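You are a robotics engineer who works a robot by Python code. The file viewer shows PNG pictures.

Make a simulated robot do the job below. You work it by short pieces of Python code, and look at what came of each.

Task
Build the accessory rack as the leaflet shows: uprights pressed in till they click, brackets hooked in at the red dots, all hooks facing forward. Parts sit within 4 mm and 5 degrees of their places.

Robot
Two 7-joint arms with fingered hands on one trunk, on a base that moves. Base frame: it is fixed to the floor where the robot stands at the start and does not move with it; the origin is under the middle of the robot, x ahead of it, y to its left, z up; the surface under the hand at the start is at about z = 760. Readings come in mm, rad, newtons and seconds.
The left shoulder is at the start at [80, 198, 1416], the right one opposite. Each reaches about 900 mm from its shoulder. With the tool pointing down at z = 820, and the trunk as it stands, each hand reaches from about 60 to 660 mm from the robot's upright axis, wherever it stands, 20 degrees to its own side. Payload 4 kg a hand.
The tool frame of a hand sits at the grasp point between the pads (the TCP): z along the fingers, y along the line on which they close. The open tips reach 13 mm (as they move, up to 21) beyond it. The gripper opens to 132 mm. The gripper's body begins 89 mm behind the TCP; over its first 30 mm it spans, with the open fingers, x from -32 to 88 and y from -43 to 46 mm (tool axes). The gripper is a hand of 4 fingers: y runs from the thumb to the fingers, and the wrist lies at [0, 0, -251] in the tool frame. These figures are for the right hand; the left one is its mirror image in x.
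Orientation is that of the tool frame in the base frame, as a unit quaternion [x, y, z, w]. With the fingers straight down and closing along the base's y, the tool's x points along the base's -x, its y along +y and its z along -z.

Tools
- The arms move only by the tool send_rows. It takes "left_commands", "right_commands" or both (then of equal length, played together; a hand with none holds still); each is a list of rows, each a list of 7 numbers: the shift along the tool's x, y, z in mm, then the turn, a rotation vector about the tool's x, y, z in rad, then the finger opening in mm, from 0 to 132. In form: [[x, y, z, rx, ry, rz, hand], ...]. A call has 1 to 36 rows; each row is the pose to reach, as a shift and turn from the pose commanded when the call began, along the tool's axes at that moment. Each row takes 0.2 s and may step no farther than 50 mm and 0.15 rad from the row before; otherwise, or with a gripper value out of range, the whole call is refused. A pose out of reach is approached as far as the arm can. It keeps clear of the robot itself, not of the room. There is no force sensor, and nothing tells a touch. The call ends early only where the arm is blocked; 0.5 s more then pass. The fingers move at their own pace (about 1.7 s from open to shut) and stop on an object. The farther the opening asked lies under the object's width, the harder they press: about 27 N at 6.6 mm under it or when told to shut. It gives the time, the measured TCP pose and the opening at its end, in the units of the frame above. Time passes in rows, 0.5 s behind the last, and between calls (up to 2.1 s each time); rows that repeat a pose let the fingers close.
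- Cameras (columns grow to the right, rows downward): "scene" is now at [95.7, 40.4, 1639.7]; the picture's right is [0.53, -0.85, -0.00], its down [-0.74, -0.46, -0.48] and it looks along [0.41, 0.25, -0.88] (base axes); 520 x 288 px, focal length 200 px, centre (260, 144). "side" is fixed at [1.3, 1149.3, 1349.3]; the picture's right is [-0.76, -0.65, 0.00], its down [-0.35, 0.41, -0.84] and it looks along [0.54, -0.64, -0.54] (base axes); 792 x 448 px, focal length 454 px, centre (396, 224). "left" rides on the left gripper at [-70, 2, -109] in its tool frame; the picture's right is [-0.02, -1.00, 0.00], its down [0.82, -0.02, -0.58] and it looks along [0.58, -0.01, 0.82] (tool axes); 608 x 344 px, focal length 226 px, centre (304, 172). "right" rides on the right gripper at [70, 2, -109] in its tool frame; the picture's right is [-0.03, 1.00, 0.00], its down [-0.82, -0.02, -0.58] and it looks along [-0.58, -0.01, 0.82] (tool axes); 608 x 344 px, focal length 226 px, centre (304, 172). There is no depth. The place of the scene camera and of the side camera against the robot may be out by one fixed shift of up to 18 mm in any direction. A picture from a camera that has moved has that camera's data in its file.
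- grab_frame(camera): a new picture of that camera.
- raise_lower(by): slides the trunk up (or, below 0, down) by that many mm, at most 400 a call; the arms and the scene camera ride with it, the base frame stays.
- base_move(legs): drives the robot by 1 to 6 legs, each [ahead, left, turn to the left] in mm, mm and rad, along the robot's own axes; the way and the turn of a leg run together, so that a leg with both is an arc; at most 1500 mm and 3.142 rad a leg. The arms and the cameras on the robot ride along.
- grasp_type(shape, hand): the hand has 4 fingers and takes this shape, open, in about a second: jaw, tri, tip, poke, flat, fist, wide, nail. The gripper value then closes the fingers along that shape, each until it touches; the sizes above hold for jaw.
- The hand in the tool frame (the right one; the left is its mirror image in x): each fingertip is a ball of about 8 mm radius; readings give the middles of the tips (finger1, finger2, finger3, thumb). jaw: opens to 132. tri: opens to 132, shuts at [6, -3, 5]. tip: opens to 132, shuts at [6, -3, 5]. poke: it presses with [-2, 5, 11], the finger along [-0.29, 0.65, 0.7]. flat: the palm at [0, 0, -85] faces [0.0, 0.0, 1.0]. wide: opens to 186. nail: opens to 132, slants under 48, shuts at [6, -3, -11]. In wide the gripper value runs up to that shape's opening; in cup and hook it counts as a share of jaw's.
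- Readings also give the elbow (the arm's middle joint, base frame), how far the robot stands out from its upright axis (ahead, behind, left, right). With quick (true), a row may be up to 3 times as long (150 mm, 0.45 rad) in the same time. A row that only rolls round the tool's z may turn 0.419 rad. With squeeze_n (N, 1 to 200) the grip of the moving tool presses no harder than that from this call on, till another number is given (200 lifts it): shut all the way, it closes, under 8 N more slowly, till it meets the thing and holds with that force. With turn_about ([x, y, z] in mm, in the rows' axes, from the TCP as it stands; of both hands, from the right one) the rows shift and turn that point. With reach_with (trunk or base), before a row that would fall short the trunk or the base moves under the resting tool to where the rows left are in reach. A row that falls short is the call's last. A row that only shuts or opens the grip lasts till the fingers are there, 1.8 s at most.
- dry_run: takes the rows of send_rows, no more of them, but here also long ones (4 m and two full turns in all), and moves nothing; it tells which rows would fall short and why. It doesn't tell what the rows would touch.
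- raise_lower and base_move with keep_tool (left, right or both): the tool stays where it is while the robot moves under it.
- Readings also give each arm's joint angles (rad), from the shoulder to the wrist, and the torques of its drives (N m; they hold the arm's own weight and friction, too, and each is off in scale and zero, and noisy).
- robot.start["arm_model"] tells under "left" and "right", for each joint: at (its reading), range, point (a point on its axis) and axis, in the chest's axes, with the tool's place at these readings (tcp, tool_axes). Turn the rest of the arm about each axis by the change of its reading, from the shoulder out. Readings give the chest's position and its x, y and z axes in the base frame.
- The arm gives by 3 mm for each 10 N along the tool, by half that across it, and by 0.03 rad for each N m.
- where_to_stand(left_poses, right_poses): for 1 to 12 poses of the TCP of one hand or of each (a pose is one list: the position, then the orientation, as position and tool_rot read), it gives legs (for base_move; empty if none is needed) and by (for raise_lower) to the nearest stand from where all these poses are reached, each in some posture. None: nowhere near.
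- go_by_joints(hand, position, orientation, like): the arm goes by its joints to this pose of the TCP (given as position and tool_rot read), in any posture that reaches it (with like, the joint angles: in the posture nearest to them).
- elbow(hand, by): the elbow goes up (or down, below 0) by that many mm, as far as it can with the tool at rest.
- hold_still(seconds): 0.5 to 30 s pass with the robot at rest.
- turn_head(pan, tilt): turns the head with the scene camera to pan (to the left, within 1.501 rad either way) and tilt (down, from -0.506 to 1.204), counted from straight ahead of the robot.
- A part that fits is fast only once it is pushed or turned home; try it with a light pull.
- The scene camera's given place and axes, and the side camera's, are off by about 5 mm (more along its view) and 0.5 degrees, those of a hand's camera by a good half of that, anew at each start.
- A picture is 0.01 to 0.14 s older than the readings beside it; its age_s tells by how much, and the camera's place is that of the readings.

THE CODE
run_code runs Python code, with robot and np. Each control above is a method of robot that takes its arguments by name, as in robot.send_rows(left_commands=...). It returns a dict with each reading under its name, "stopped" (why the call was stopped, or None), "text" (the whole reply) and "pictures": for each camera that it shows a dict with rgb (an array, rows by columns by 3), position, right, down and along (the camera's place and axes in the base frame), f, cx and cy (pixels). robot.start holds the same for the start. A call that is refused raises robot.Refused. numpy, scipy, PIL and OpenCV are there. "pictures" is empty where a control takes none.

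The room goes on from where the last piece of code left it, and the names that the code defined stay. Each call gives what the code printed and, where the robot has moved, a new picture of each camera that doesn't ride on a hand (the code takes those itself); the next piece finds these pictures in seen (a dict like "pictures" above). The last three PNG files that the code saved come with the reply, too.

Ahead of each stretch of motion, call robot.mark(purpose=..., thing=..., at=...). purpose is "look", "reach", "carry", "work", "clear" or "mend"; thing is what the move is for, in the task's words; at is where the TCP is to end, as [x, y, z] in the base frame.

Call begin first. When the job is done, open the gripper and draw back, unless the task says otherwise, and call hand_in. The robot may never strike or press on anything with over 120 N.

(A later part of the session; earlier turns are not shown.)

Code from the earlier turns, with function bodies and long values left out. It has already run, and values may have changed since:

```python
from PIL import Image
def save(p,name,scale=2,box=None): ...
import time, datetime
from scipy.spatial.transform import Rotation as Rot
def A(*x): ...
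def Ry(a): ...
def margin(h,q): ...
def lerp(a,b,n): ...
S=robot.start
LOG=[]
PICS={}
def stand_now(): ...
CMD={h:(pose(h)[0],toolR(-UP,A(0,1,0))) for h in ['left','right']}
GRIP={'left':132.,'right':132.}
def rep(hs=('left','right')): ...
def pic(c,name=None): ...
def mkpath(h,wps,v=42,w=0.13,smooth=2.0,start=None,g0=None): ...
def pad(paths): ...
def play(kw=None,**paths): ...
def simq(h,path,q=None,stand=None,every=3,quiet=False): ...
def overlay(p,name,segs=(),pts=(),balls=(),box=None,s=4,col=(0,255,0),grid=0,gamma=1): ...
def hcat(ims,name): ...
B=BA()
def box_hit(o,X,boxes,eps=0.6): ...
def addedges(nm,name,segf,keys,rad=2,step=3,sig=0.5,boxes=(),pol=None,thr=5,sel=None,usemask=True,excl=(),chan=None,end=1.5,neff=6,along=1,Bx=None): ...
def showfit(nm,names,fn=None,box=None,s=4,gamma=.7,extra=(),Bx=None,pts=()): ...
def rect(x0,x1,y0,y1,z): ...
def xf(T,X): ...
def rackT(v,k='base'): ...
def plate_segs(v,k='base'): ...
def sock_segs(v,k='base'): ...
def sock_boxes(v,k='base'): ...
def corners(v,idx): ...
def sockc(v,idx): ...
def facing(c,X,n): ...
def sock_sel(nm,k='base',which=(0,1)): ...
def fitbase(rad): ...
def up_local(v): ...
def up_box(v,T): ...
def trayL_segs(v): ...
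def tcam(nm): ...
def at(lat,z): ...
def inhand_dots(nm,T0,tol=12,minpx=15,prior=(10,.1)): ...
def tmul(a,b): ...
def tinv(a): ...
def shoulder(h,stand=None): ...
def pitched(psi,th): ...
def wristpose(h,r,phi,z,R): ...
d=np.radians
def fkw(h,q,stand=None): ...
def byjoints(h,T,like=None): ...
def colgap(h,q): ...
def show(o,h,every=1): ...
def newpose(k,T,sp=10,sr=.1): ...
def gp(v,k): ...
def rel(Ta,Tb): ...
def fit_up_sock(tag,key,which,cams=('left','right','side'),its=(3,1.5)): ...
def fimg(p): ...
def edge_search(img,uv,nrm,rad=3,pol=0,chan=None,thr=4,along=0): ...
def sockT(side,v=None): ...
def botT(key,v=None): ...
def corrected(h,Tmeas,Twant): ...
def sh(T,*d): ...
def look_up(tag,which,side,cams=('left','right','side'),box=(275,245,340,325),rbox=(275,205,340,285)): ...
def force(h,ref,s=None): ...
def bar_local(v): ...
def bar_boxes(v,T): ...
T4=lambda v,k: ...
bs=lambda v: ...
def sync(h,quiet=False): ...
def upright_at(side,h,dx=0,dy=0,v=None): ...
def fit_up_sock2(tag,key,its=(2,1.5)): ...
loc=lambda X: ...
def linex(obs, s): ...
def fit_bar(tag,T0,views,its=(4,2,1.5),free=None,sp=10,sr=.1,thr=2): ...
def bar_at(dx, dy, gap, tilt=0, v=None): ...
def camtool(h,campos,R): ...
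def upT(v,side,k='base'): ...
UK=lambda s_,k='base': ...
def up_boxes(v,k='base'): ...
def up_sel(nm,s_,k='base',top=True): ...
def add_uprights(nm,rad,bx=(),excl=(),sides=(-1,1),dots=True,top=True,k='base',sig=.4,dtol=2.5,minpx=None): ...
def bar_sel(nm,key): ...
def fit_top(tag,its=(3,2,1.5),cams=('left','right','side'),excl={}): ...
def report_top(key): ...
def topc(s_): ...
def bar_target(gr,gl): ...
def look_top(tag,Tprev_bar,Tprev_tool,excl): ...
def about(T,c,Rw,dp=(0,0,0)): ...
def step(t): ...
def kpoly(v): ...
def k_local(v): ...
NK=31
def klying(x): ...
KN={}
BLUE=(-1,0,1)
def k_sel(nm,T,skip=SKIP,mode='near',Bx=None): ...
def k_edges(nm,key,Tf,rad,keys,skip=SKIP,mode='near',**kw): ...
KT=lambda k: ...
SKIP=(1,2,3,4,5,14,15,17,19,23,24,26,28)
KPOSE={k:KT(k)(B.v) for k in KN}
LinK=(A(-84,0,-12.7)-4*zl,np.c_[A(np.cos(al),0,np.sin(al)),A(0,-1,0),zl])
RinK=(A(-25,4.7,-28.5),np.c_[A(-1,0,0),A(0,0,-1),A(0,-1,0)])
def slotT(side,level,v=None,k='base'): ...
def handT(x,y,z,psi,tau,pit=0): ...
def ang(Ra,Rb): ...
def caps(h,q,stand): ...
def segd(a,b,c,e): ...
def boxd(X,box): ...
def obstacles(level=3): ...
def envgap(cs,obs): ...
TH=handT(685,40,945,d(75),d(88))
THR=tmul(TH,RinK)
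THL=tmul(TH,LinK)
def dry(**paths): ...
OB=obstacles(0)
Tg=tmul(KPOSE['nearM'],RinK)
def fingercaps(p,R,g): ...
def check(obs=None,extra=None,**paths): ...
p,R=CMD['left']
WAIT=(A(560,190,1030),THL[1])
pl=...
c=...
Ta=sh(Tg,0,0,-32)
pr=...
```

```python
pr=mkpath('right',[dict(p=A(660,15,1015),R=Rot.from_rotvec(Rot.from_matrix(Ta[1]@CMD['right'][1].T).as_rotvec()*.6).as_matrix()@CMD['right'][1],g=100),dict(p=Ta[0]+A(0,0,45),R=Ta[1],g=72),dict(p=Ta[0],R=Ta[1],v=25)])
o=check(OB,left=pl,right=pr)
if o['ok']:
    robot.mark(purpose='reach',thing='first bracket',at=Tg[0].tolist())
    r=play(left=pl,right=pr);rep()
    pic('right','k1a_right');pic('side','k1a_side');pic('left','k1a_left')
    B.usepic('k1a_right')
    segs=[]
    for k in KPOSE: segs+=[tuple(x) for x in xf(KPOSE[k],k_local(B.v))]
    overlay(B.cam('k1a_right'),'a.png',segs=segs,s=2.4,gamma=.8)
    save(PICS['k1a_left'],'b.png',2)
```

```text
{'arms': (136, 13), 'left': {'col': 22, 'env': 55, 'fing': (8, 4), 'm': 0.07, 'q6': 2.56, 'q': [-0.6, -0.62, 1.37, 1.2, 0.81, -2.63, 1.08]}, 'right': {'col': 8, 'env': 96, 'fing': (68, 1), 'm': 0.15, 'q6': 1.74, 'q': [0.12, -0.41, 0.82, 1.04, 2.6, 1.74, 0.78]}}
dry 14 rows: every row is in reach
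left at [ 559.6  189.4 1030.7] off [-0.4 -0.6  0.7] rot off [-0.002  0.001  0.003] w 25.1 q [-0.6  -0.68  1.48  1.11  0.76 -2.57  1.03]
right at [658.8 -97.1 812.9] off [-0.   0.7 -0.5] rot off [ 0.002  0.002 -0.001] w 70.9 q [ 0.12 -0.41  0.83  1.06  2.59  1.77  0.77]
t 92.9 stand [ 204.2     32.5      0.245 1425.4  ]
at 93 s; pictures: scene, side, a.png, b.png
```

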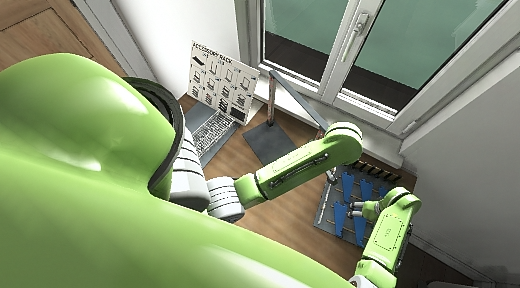

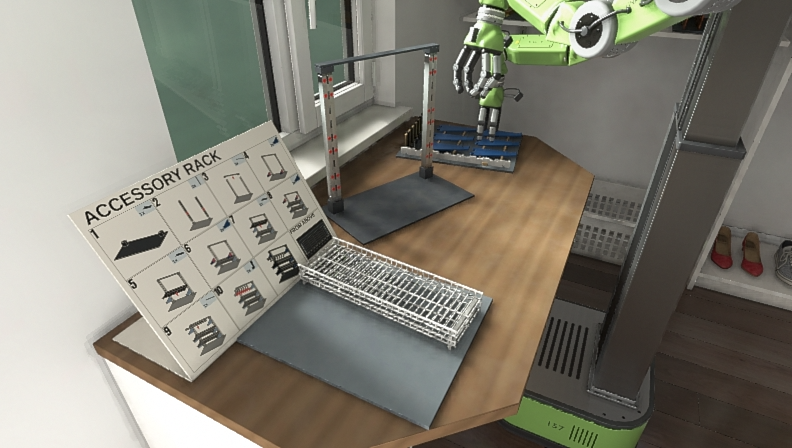

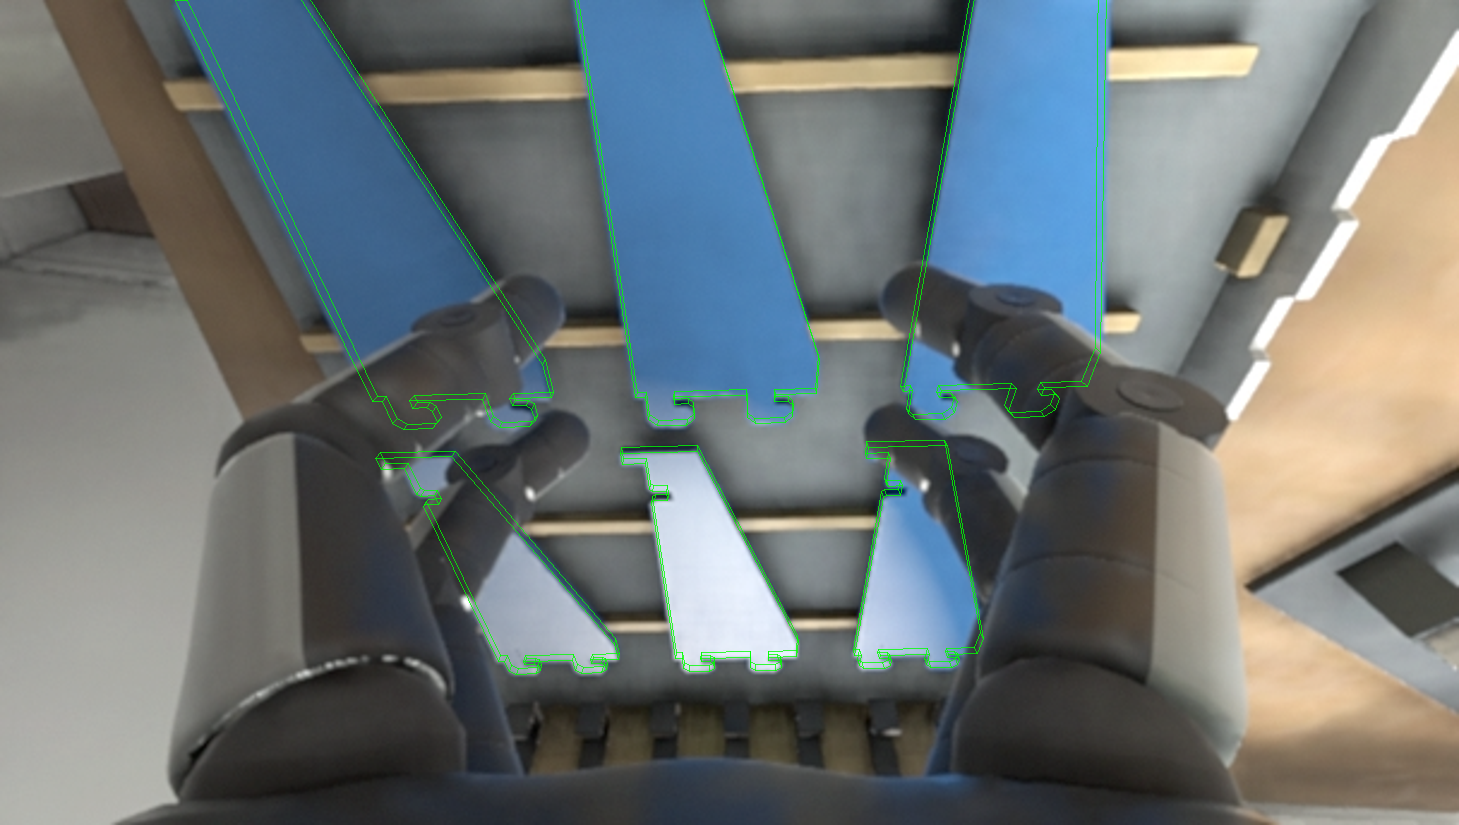

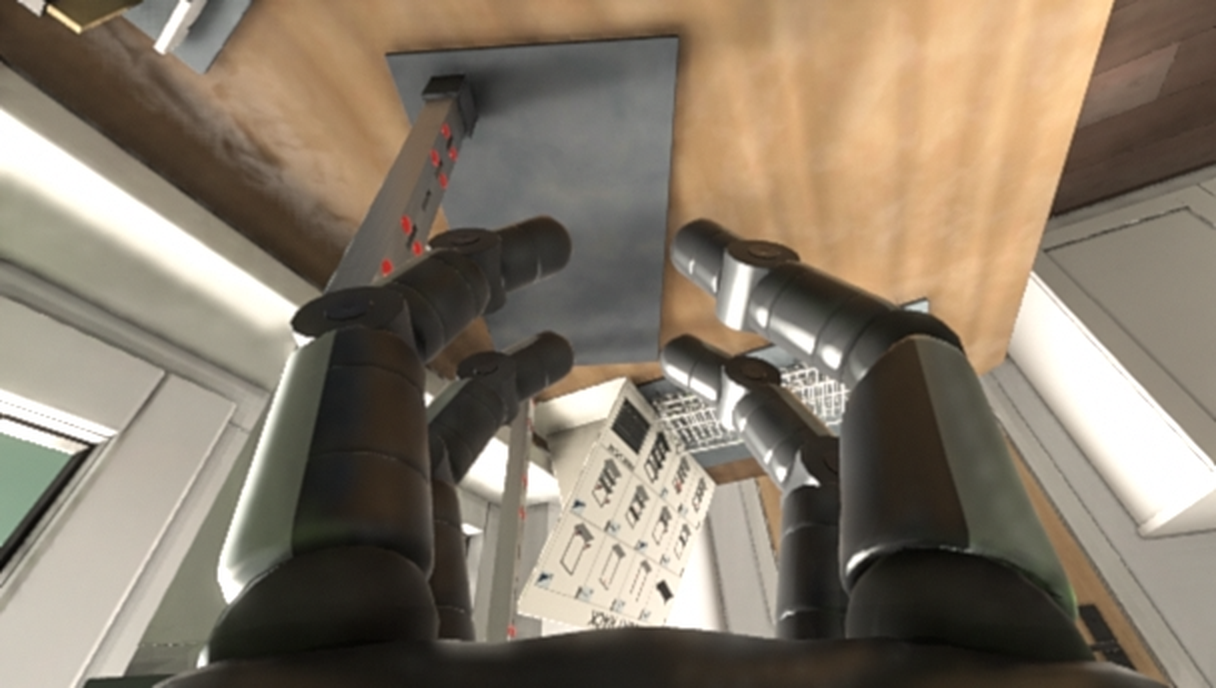

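```python
print(SKIP,NK,BLUE,KN)
nm='k1a_right'
for rad in (2.5,1.5):
    for k in ['nearM','nearL','nearR']:
        print(k,k_edges(nm,'K'+k,KT(k),rad,['K'+k,'Kz'],skip=SKIP,mode='sil'),end=' ')
    B.solve(free=['d_'+nm,'KnearM','KnearL','KnearR','Kz','kdim'],verbose=False)
B.pr('d_'+nm,'KnearM','Kz','kdim')
print([ (t[0],round(float(np.sqrt(np.mean(t[2](B.v)**2))),2)) for t in B.terms if t[0].endswith(nm)])
Trel=tmul(tinv(B.tool(nm)),KT('nearM')(B.v));print(Trel)
Tg2=corrected('right',B.tool(nm),tmul(KT('nearM')(B.v),RinK));print(rel(Tg,Tg2))
showfit(nm,['KnearM'],'a.png',box=(220,60,400,200),s=7)
```

```text
(1, 2, 3, 4, 5, 14, 15, 17, 19, 23, 24, 26, 28) 31 (-1, 0, 1) {'farL': array([797.859,  18.534, 777.7  ]), 'farM': array([828.5, -60. , 777.7]), 'farR': array([ 859.141, -138.534,  777.7  ]), 'nearL': array([663.708, -33.807, 777.7  ]), 'nearM': array([ 694.349, -112.341,  777.7  ]), 'nearR': array([ 724.991, -190.875,  777.7  ])}
nearM 212 nearL 84 nearR 160 nearM 215 nearL 75 nearR 158 d_k1a_right [-0.0431  0.0895 -1.1408  0.0003 -0.0007 -0.    ] +- [0.1387 0.1232 0.1273 0.0013 0.0015 0.0011]
KnearM [ 692.6362 -114.9826  777.7       0.3813] +- [0.0791 0.0973 3.     0.0013]
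Kz [776.756] +- [0.1299]
kdim [124.8153  56.8884  18.0599  12.0431   5.0027   8.1258 104.6966   4.3972   6.       3.0303  14.7259  11.1782   8.804    2.8      2.8691] +- [0.0646 0.0628 0.1025 0.2677 0.1172 0.1373 0.0473 0.0493 0.05   0.0638 0.092  0.062  0.1043 1.     0.236 ]
[('KnearM@k1a_right', 0.32), ('KnearL@k1a_right', 1.12), ('KnearR@k1a_right', 0.36)]
(array([-25.135, -29.046,  35.68 ]), array([[-1.   ,  0.001, -0.001],
       [ 0.001,  0.001, -1.   ],
       [-0.001, -1.   , -0.001]]))
(array([-0.07, -0.52, -0.96]), array([ 0.001, -0.001, -0.001]))
at 93 s; pictures: a.png
```

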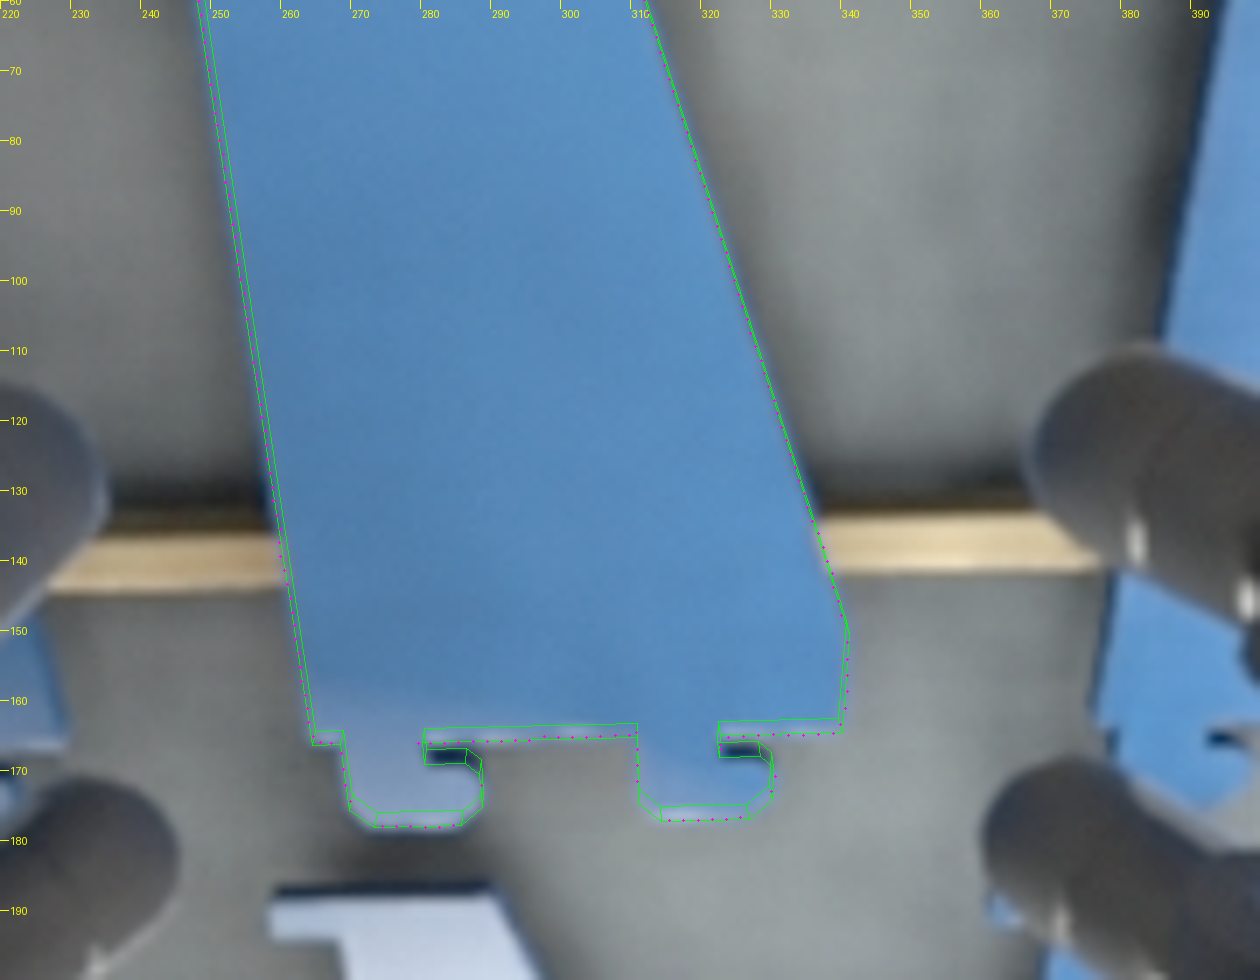

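```python
Tg=Tg2
pr=mkpath('right',[dict(p=Tg[0],R=Tg[1],g=66,v=14)],smooth=1.2)+[(*Tg,66),(*Tg,0)]
print([(x[0].round(1).tolist(),round(x[2])) for x in pr])
REFS=LOG[-1]
r=play(right=pr,kw=dict(squeeze_n=16));rep(('right',));print(S['right_fingertips'],force('right',REFS))
pic('right','k1b_right');B.usepic('k1b_right')
overlay(B.cam('k1b_right'),'a.png',segs=[tuple(x) for x in xf(KPOSE['nearM'],k_local(B.v))],s=2.4,gamma=.8)
```

```text
[([658.8, -97.9, 809.0], 71), ([658.9, -98.0, 797.9], 69), ([659.0, -98.2, 786.8], 67), ([659.1, -98.3, 782.4], 66), ([659.1, -98.3, 782.4], 66), ([659.1, -98.3, 782.4], 0)]
right at [ 659.5 -101.1  783.3] off [ 0.4 -2.8  0.9] rot off [ 0.002  0.004 -0.002] w 51.4 q [ 0.13 -0.35  0.74  1.    2.64  1.66  0.8 ]
t 95.1 stand [ 204.2     32.5      0.245 1425.4  ]
[[17.6, 28.4, 4.5], [-18.6, 37.2, 5.6], [-17.7, -35.8, 5.0], [17.4, -34.7, 5.5]] [-1.  -0.6  2.3]
at 95 s; pictures: scene, side, a.png
```

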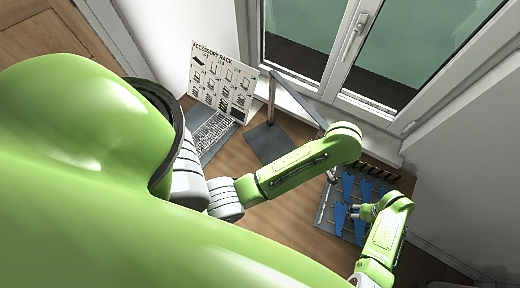

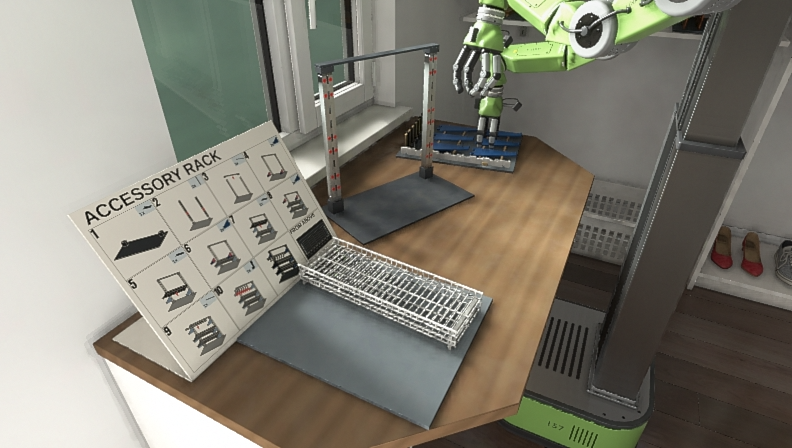

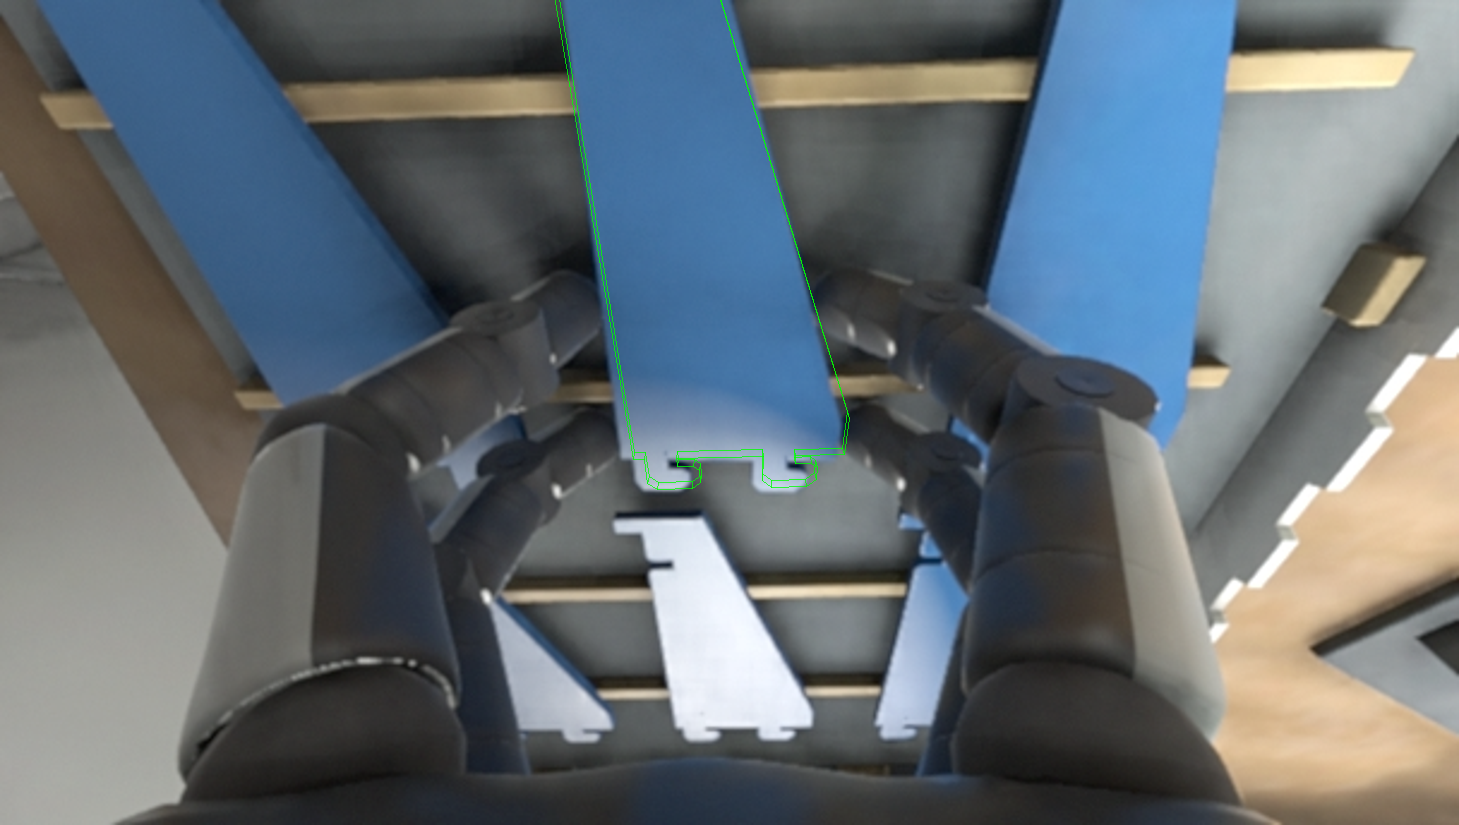

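```python
nm='k1b_right';B.add('d_'+nm,np.zeros(6),[3]*3+[.004]*3)
newpose('k1b',KPOSE['nearM'],3,.03)
for rad in (5,2.5,1.5):
    for k in ['nearL','nearR']: k_edges(nm,'K'+k,KT(k),rad,['K'+k,'Kz'],skip=SKIP,mode='sil')
    k_edges(nm,'KfarM',KT('farM'),rad,['KfarM','Kz'],skip=SKIP,mode='sil',chan=None)
    k_edges(nm,'k1b',lambda v:gp(v,'k1b'),rad,['k1b'],skip=SKIP,mode='sil')
    B.solve(free=['d_'+nm,'k1b'],verbose=False)
B.pr('d_'+nm,'k1b');print(rel(B.tool(nm),gp(B.v,'k1b')))
print(LOG[-1]['text'][:1500])
showfit(nm,['KnearL','KnearR','KfarM','k1b'],'a.png',s=2.4)
```

```text
d_k1b_right [-2.4546 -1.4698 -1.6097  0.0085 -0.0068  0.0089] +- [0.1386 0.0861 0.0431 0.0008 0.0008 0.0006]
k1b [-2.183  -3.8109 -0.6169  0.0091 -0.0035 -0.0333] +- [0.2374 0.1373 0.2291 0.0055 0.0064 0.0015]
(array([-24.24, -27.9 ,   5.59]), array([-0.048,  2.2  , -2.202]))
time_s: 95.1
left_position: [559.7, 189.5, 1031.0]
left_tool_rot: [0.787, 0.603, 0.092, -0.093]
left_gripper_width: 25.1
left_shape: jaw
left_fingertips: [[-17.3, 21.1, 5.2], [18.0, 20.6, 4.8], [18.4, -21.4, 5.1], [-18.4, -21.2, 5.8]]
left_joint angles: [-0.602, -0.677, 1.484, 1.108, 0.761, -2.569, 1.033]
left_joint torques: [0.25, 6.11, 12.79, 6.9, -0.16, -0.15, -0.13]
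left_elbow: [270.5, 229.9, 1205.0]
right_position: [659.5, -101.1, 783.3]
right_tool_rot: [-0.189, 0.982, 0.001, -0.001]
right_gripper_width: 51.4
right_shape: jaw
right_fingertips: [[17.6, 28.4, 4.5], [-18.6, 37.2, 5.6], [-17.7, -35.8, 5.0], [17.4, -34.7, 5.5]]
right_joint angles: [0.129, -0.347, 0.737, 0.997, 2.642, 1.656, 0.805]
right_joint torques: [0.27, 6.8, 9.61, 5.98, 0.04, 0.0, 0.04]
right_elbow: [367.5, -133.3, 1124.2]
right joints allow a turn about the tool's z of: [2.094, -3.84]
trunk travel left (down, up): [-837.0, 3.0]
robot x, y, heading: [199.8, 33.4, 0.245]
stands out: [471.0, 275.0, 338.0, 313.0]
chest position: [204.2, 32.5, 1425.4]
chest axes: [[0.9701, 0.2426, -0.0013], [-0.2426, 0.9701, 0.0004], [0.0013, 0.0, 1.0]]
head pan, tilt: [0.555, 1.068]
at 95 s; pictures: a.png
```

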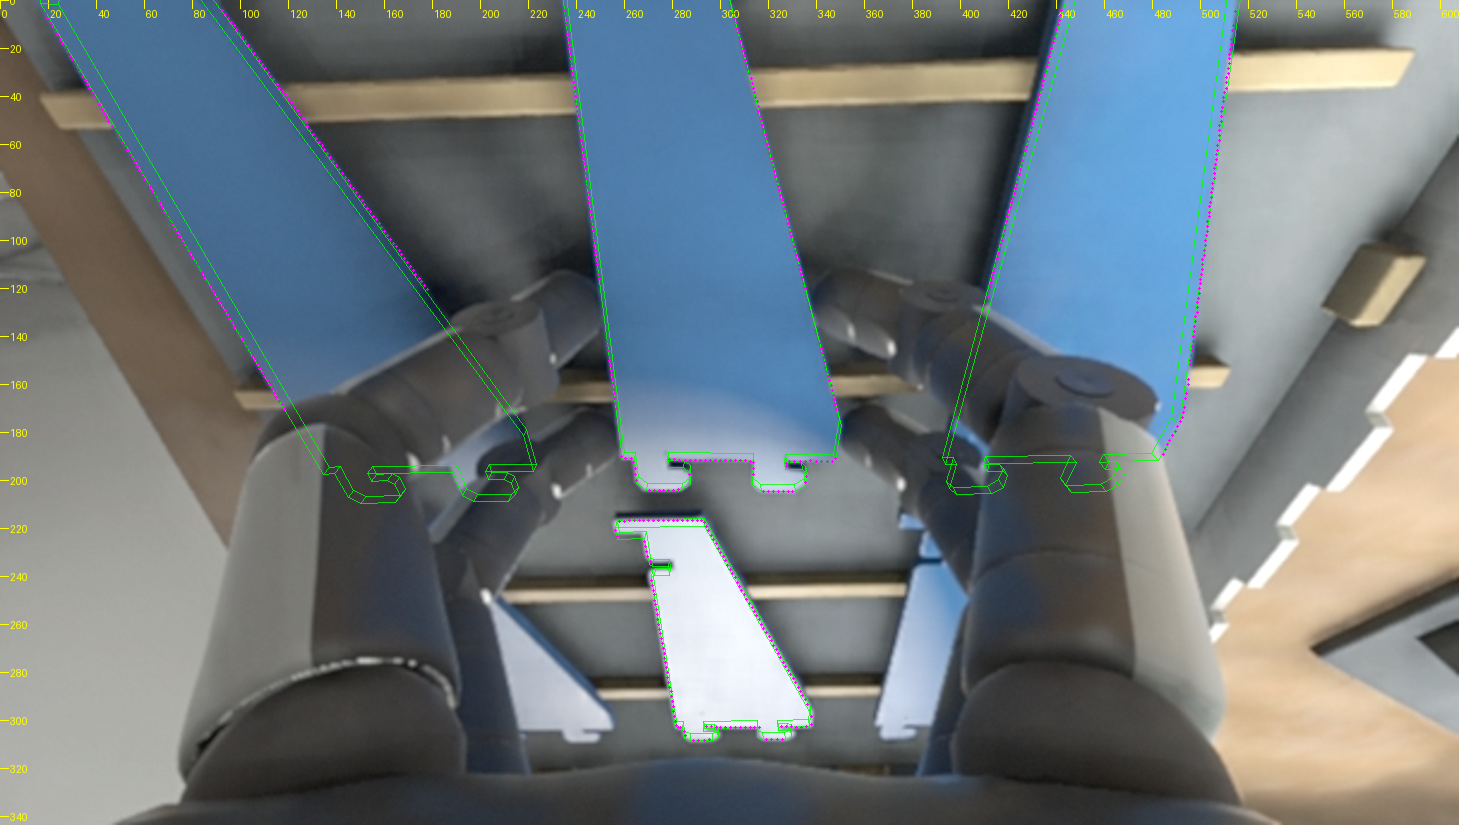

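```python
B.terms=[t for t in B.terms if not t[0].endswith('@k1b_right')]
def kin_fit(nm,h,T0,rads=(5,2.5,1.5),chan=BLUE,mode='sil',sp=4,sr=.05,show=None,box=None,s=4,excl=(),**kw):
    """bracket pose in the tool frame of the hand that took the picture"""
    key='in_'+nm;newpose(key,T0,sp,sr);B.usepic(nm)
    Tf=lambda v:tmul(B.tool(nm,v),gp(v,key))
    for rad in rads:
        n=k_edges(nm,key,Tf,rad,[key],skip=SKIP,mode=mode,chan=chan,excl=excl,**kw);B.solve(free=[key],verbose=False,iters=6)
    t=[t for t in B.terms if t[0]==key+'@'+nm][0]
    print(nm,'n',n,'rms',round(float(np.sqrt(np.mean(t[2](B.v)**2))),2),'d',B.v[key].round(3),'sd',B.sd[key].round(3))
    if show: showfit(nm,[key],show,box=box,s=s)
    return gp(B.v,key)
KinR=kin_fit('k1b_right','right',tinv(RinK));print(KinR)
def kpts(T,step=6):
    p=kpoly(B.v);o=[]
    for a,b in zip(p,np.roll(p,-1,0)):
        n=max(1,int(np.linalg.norm(b-a)/step));o+=[a+(b-a)*t for t in np.arange(n)/n]
    o=np.array(o);return np.c_[o[:,0],np.zeros(len(o)),o[:,1]]@T[1].T+T[0]
def ptseg(X,a,b):
    e=b-a;t=np.clip((X-a)@e/(e@e),0,1);return np.linalg.norm(X-a-t[:,None]*e,axis=1)
def kgap(Tk,p,R,g): 
    X=kpts(Tk);return min(ptseg(X,a,b).min()-r-1.5 for a,b,r in fingercaps(p,R,g))
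def slerpR(R0,R1,f): return Rot.from_rotvec(Rot.from_matrix(R1@R0.T).as_rotvec()*f).as_matrix()@R0
THRi=tmul(TH,tinv(KinR));print(THR[0],THL[0],THRi[0])
p0,R0=CMD['right']
pr=mkpath('right',[dict(p=p0+A(0,0,30),v=22),dict(p=(p0+THRi[0])/2+A(0,-10,25),R=slerpR(R0,THRi[1],.45)),dict(p=THRi[0],R=THRi[1])],w=.14)
TLa=sh(THL,0,0,-42)
pl=mkpath('left',[dict(n=len(pr)-9),dict(p=TLa[0],R=TLa[1],n=7)])
o=check(OB,left=pl,right=pr)
pp,n=pad(dict(left=pl,right=pr))
print([round(kgap(tmul(x[:2],KinR),*y)) for x,y in zip(pp['right'],pp['left'])])
print([round(kpts(tmul(x[:2],KinR))[:,2].min()) for x in pr])
```

```text
k1b_right n 203 rms 0.22 d [ 0.787  0.595  0.881 -0.001  0.001  0.042] sd [0.216 0.068 0.226 0.004 0.007 0.001]
(array([-24.213, -27.905,   5.581]), array([[-0.999, -0.001,  0.042],
       [-0.042, -0.001, -0.999],
       [ 0.001, -1.   ,  0.001]]))
[673.032  17.325 916.681] [662.693 -42.058 936.169] [672.197  17.181 918.328]
{'arms': (0, 7), 'left': {'col': 85, 'env': 68, 'fing': (41, 7), 'm': 0.3, 'q6': 2.16, 'q': [-0.96, 0.48, 0.71, 0.4, 0.53, -2.16, 1.17]}, 'right': {'col': 16, 'env': 71, 'fing': (138, 15), 'm': 0.23, 'q6': 1.57, 'q': [-0.9, -0.39, 0.54, 0.9, 1.0, 1.69, 1.53]}}
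dry 16 rows: every row is in reach
[335, 324, 311, 299, 288, 277, 265, 244, 211, 166, 122, 83, 52, 29, 21, 16]
[782, 797, 810, 818, 826, 835, 845, 853, 859, 863, 867, 872, 877, 882, 887, 888]
at 95 s; pictures: scene, side
```

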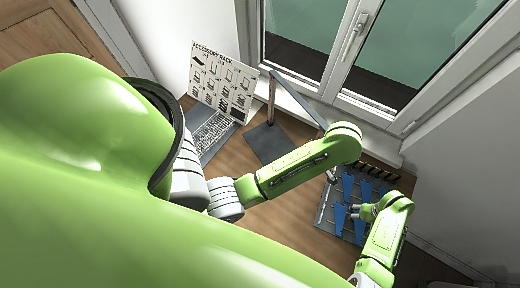

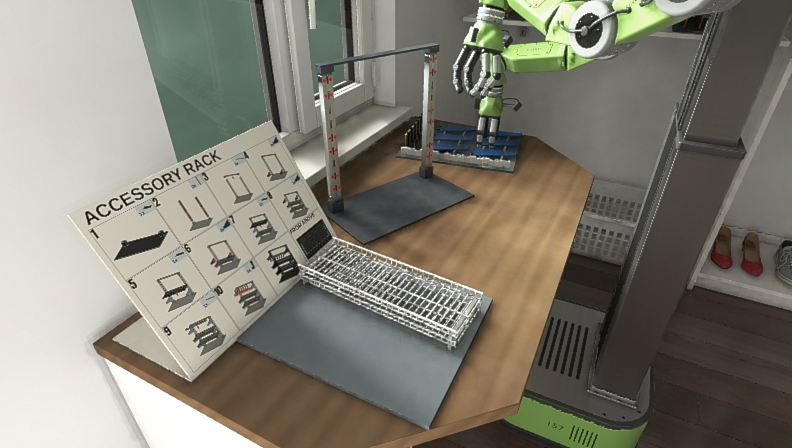

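```python
def armgaps(**paths):
    paths,n=pad(paths);st=stand_now();Q={h:[x[0] for x in simq(h,paths[h],quiet=True)] if h in paths else [A(S[h+'_joint angles'])]*n for h in('left','right')}
    full={h:paths.get(h,[(*CMD[h],GRIP[h])]*n) for h in Q};out=[]
    for i in range(n):
        L_=caps('left',Q['left'][i],st)[0]+fingercaps(*full['left'][i]);R_=caps('right',Q['right'][i],st)[0]+fingercaps(*full['right'][i])
        out.append(min((round(segd(a,b,c,e)-r1-r2),j,k) for j,(a,b,r1) in enumerate(L_) for k,(c,e,r2) in enumerate(R_)))
    return out
print(armgaps(left=pl,right=pr))
print(fkw('left',A(S['left_joint angles']),stand_now())[2].round(0))
for x in pr: print(x[0].round(0),wristpose('right',x[0],x[1]) if False else (x[0]-251*x[1][:,2]).round(0))
```

```text
[(140, 4, 1), (136, 4, 1), (121, 4, 1), (96, 4, 1), (67, 4, 1), (39, 4, 1), (17, 4, 1), (0, 4, 1), (3, 4, 1), (4, 7, 1), (4, 6, 2), (3, 5, 3), (9, 5, 13), (10, 11, 13), (20, 11, 12), (28, 11, 12)]
[[ 233.  243. 1526.]
 [ 233.  243. 1426.]
 [ 134.  280. 1295.]
 [ 271.  229. 1205.]
 [ 369.  192. 1204.]
 [ 552.  124. 1274.]
 [ 554.  142. 1206.]]
[659. -98. 788.] [ 659.  -98. 1039.]
[659. -97. 803.] [ 657.  -95. 1054.]
[660. -93. 819.] [ 644.  -79. 1069.]
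[661. -85. 830.] [ 622.  -52. 1076.]
[662. -76. 841.] [ 598.  -26. 1079.]
[663. -68. 852.] [ 574.   -3. 1078.]
[664. -60. 863.] [ 551.   18. 1074.]
[666. -51. 873.] [ 529.   36. 1065.]
[667. -42. 881.] [ 508.   52. 1051.]
[667. -32. 887.] [ 488.   65. 1034.]
[668. -22. 893.] [ 471.   75. 1014.]
[669. -12. 900.] [456.  81. 993.]
[670.  -3. 906.] [444.  85. 972.]
[671.   7. 912.] [435.  85. 949.]
[672.  15. 917.] [431.  83. 933.]
[672.  17. 918.] [430.  82. 927.]
at 95 s; pictures: none, as the robot has not moved
```

```python
p0,R0=CMD['right'];pL0,RL0=CMD['left']
for wr,f,wl,nl in [((680,-90,870),.6,(620,110,1075),7),((690,-80,880),.7,(620,110,1075),7),((690,-80,880),.7,None,6),((680,-60,860),.6,(630,120,1080),8),((700,-70,870),.6,(630,120,1080),8)]:
    pr=mkpath('right',[dict(p=p0+A(0,0,30),v=22),dict(p=A(*wr),R=slerpR(R0,THRi[1],f)),dict(p=THRi[0],R=THRi[1])],w=.145)
    if wl: pl=mkpath('left',[dict(n=len(pr)-nl-3),dict(p=A(*wl),n=nl/2),dict(p=TLa[0],R=TLa[1],n=nl/2)])
    else: pl=mkpath('left',[dict(n=len(pr)-nl),dict(p=TLa[0],R=TLa[1],n=nl)])
    print(len(pr),len(pl),[x[0] for x in armgaps(left=pl,right=pr)])
    print('  col',round(min(colgap('right',x[0]) for x in simq('right',pr,quiet=True))))
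```

```text
16 17 [140, 136, 126, 108, 88, 69, 54, 45, 56, 76, 79, 76, 57, 36, 22, 25, 28]
  col 14
16 17 [140, 136, 126, 107, 87, 67, 51, 41, 51, 71, 78, 78, 59, 38, 22, 25, 28]
  col 14
16 19 [140, 136, 126, 107, 87, 67, 52, 46, 50, 61, 75, 81, 65, 42, 16, 9, 8, 22, 28]
  col 14
16 16 [140, 136, 124, 103, 81, 55, 37, 46, 62, 70, 77, 63, 45, 26, 23, 28]
  col 15
16 16 [140, 136, 125, 105, 84, 60, 38, 39, 59, 59, 64, 53, 40, 23, 22, 28]
  col 15
at 95 s; pictures: none, as the robot has not moved
```

```python
pr=mkpath('right',[dict(p=p0+A(0,0,30),v=22),dict(p=A(680,-90,870),R=slerpR(R0,THRi[1],.6)),dict(p=THRi[0],R=THRi[1])],w=.145)
pl=mkpath('left',[dict(n=len(pr)-10),dict(p=A(620,110,1075),n=3.5),dict(p=TLa[0],R=TLa[1],n=3.5)])
o=check(OB,left=pl,right=pr);pp,n=pad(dict(left=pl,right=pr))
gk=[round(kgap(tmul(x[:2],KinR),*y)) for x,y in zip(pp['right'],pp['left'])];print(gk)
if o['ok'] and min(gk)>10:
    robot.mark(purpose='carry',thing='first bracket, turned upright for the other hand',at=THRi[0].tolist())
    r=play(left=pl,right=pr);rep();print(S['right_fingertips'])
    for c in('right','left','side','scene'): pic(c,'k1c_'+c)
    KinR=kin_fit('k1c_right','right',KinR,show='a.png',s=2.4);print(KinR)
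    B.usepic('k1c_left');Tk=tmul(B.tool('k1c_right'),KinR)
    overlay(B.cam('k1c_left'),'b.png',segs=[tuple(x) for x in xf(Tk,k_local(B.v))],s=2.4,gamma=.8)
```

```text
{'arms': (22, 14), 'left': {'col': 85, 'env': 66, 'fing': (37, 7), 'm': 0.22, 'q6': 2.16, 'q': [-0.96, 0.49, 0.7, 0.42, 0.53, -2.16, 1.18]}, 'right': {'col': 14, 'env': 70, 'fing': (138, 15), 'm': 0.23, 'q6': 1.36, 'q': [-0.9, -0.37, 0.49, 0.94, 1.01, 1.69, 1.52]}}
dry 17 rows: every row is in reach
[335, 325, 317, 312, 308, 305, 299, 288, 272, 249, 209, 158, 104, 65, 35, 20, 16]
left at [660.3 -53.4 977.3] off [-0.9 -0.5  0.6] rot off [-0.002  0.001  0.003] w 24.9 q [-0.96  0.48  0.74  0.36  0.52 -2.13  1.17]
right at [670.7  14.2 917.9] off [-1.5 -3.  -0.4] rot off [0.001 0.003 0.003] w 46.8 q [-0.9  -0.37  0.46  0.98  1.01  1.69  1.52]
t 99.7 stand [ 204.5     32.7      0.245 1425.   ]
[[17.9, 25.0, 5.8], [-17.5, 34.2, 4.8], [-18.3, -33.2, 5.2], [18.3, -31.0, 5.2]]
k1c_right n 190 rms 0.39 d [ 0.417 -0.37  -2.163  0.015 -0.012  0.005] sd [0.245 0.069 0.237 0.005 0.008 0.001]
(array([-23.796, -28.275,   3.418]), array([[-0.999,  0.011,  0.047],
       [-0.046,  0.013, -0.999],
       [-0.011, -1.   , -0.013]]))
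at 100 s; pictures: scene, side, a.png, b.png
```

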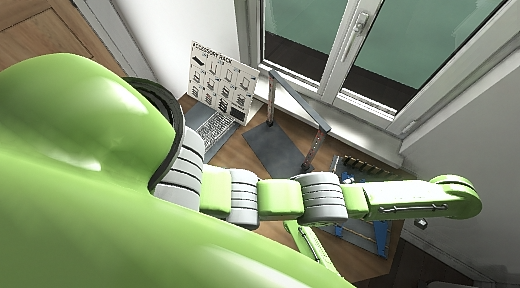

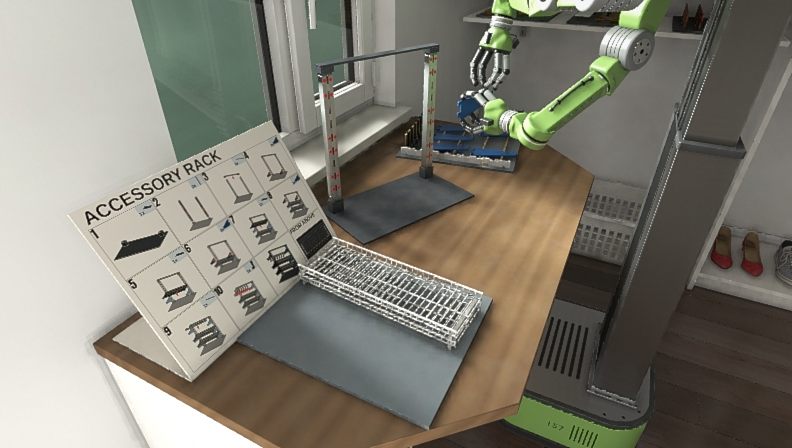

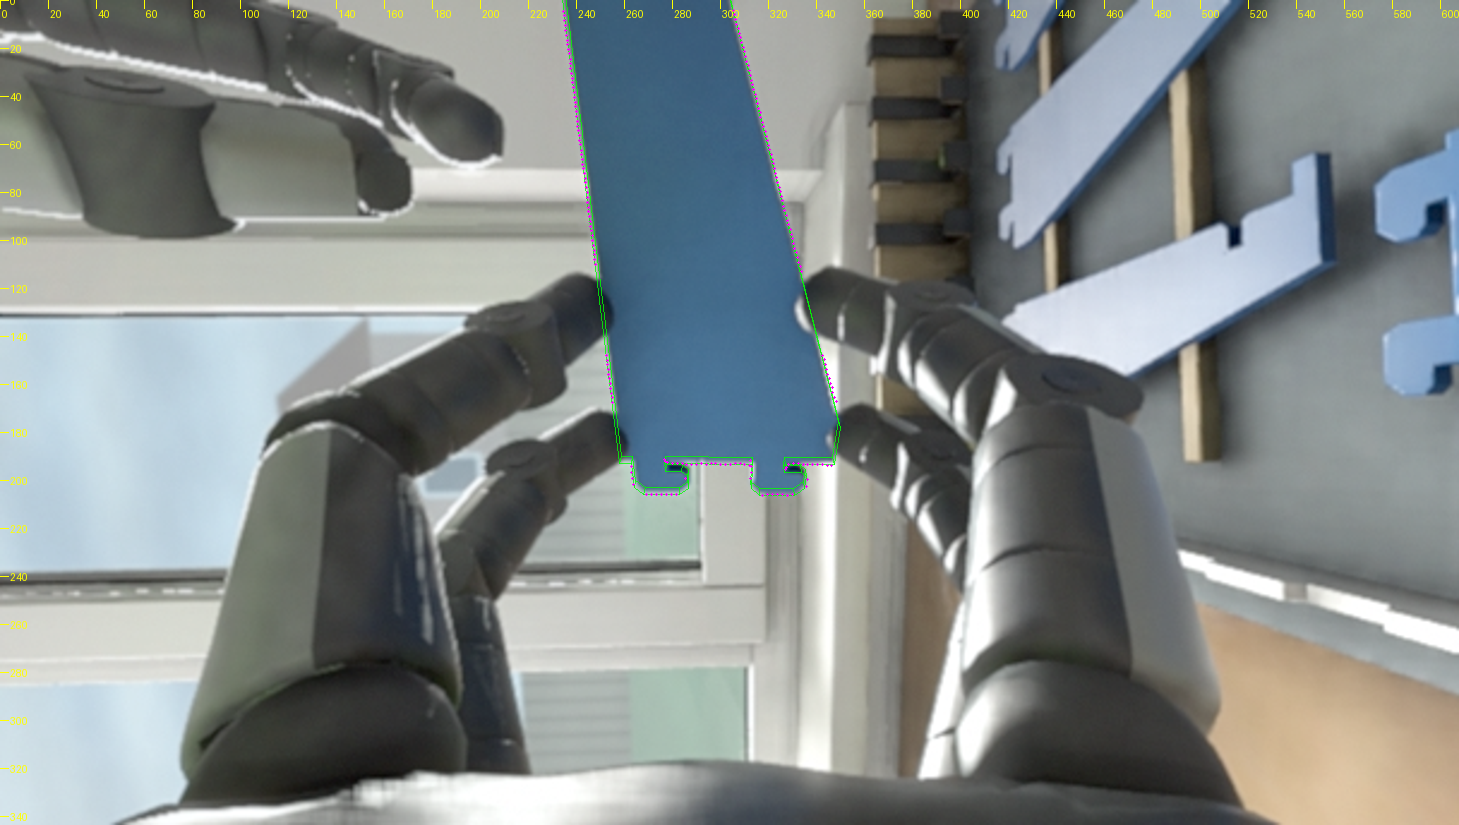

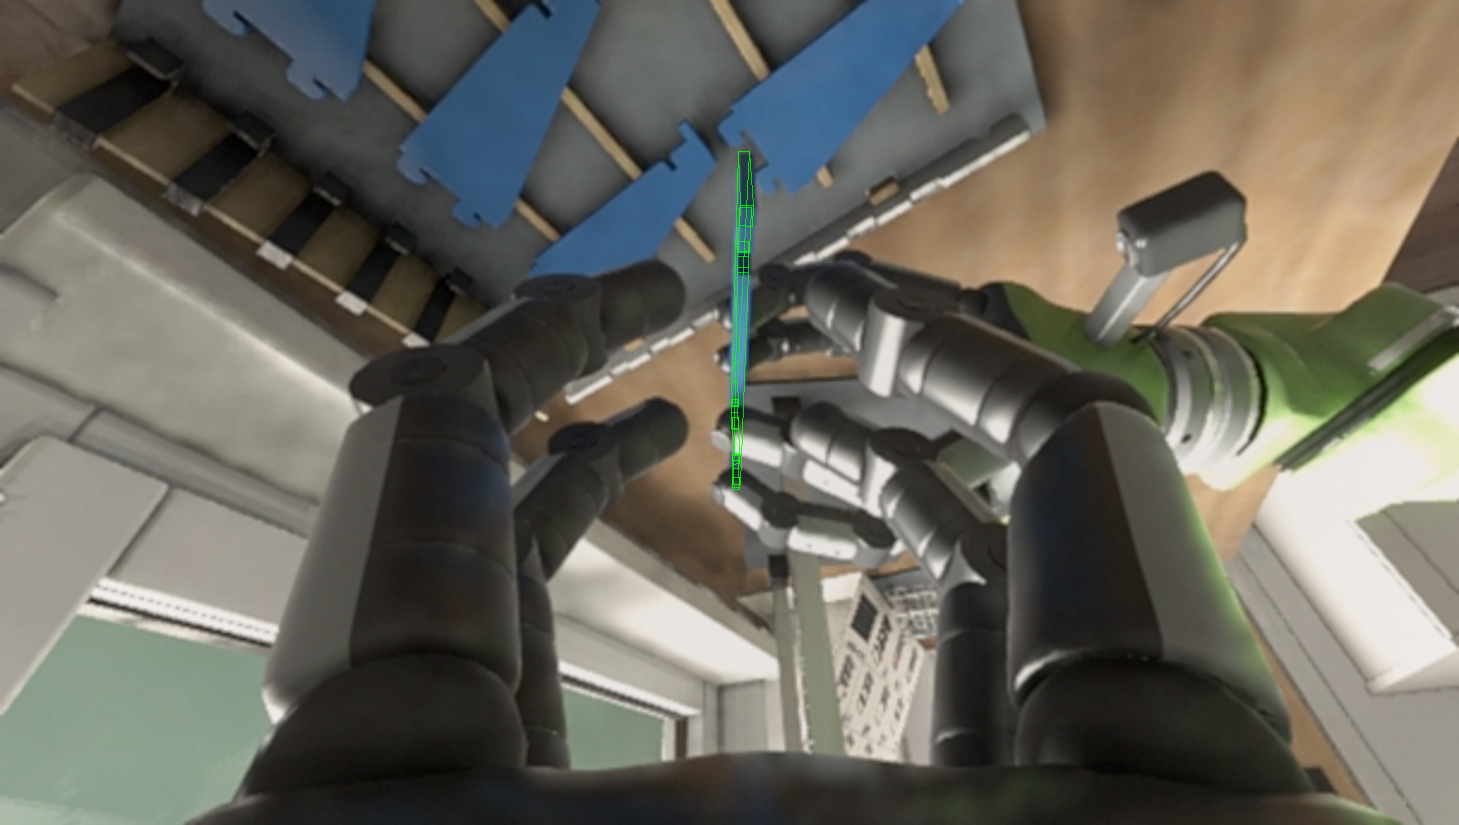

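```python
sync('right');sync('left')
Tk=tmul(B.tool('k1c_right'),KinR)
TLg=corrected('left',B.tool('k1c_left'),tmul(Tk,LinK));print(rel(THL,TLg))
pl=mkpath('left',[dict(p=TLg[0],R=TLg[1],g=20,v=18)],smooth=1.2)+[(*TLg,20),(*TLg,0)]
print(armgaps(left=pl),[round(kgap(Tk,*x),1) for x in pl])
```

```text
sync right [-0.   0.2 -0.2] [-0.  0.  0.]
sync left [-0.  -0.4  0. ] [ 0.  0. -0.]
(array([-1.92, -0.15, -0.12]), array([-0.009,  0.008, -0.014]))
[(24, 11, 12), (15, 11, 12), (9, 11, 12), (8, 11, 12), (8, 11, 12), (9, 11, 11)] [np.float64(13.8), np.float64(8.5), np.float64(7.5), np.float64(8.4), np.float64(8.4), np.float64(0.1)]
at 100 s; pictures: scene, side
```

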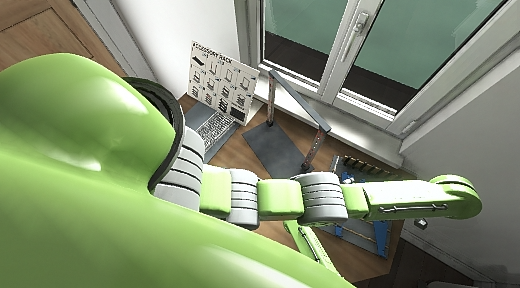

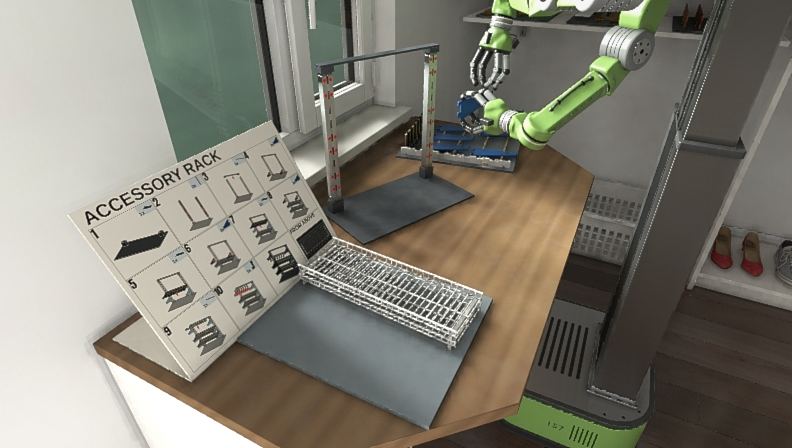

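```python
robot.mark(purpose='reach',thing='first bracket, held by the right hand',at=TLg[0].tolist())
REFS=LOG[-1]
r=play(left=pl,kw=dict(squeeze_n=30));rep();print(S['left_fingertips'],S['right_fingertips']);print(force('left',REFS),force('right',REFS))
for c in('right','left'): pic(c,'k1d_'+c)
KinR=kin_fit('k1d_right','right',KinR,show='a.png',s=2.4,excl=[(200,0,330,75)]);print(KinR)
B.usepic('k1d_left');Tk=tmul(B.tool('k1d_right'),KinR);print(rel(tmul(Tk,LinK),B.tool('k1d_left')))
overlay(B.cam('k1d_left'),'b.png',segs=[tuple(x) for x in xf(Tk,k_local(B.v))],s=2.4,gamma=.8)
```

```text
left at [661.2 -42.8 936.4] off [-0.9  1.   0.6] rot off [ 0.003  0.001 -0.   ] w 0.1 q [-0.95  0.49  0.64  0.37  0.43 -2.01  1.12]
right at [670.8  14.3 917.9] off [-1.4 -3.1 -0.3] rot off [0.003 0.004 0.002] w 46.9 q [-0.9  -0.37  0.46  0.98  1.01  1.69  1.52]
t 102.1 stand [ 204.5     32.8      0.245 1425.   ]
[[-18.4, 8.0, 4.4], [17.6, 8.1, 4.8], [17.6, -6.9, 5.4], [-19.1, -7.5, 4.7]] [[17.9, 25.0, 5.8], [-17.5, 34.2, 4.8], [-18.3, -33.2, 5.2], [18.3, -31.0, 5.2]]
[-0.  -0.   0.4] [ 4.8 -0.2 -1.3]
k1d_right n 100 rms 0.53 d [-0.024  0.001  0.046  0.002  0.003  0.002] sd [0.21  0.068 0.213 0.005 0.01  0.002]
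(array([-23.819, -28.274,   3.464]), array([[-0.999,  0.007,  0.048],
       [-0.048,  0.016, -0.999],
       [-0.008, -1.   , -0.015]]))
(array([1.24, 0.55, 0.05]), array([ 0.004,  0.003, -0.   ]))
at 102 s; pictures: scene, side, a.png, b.png
```

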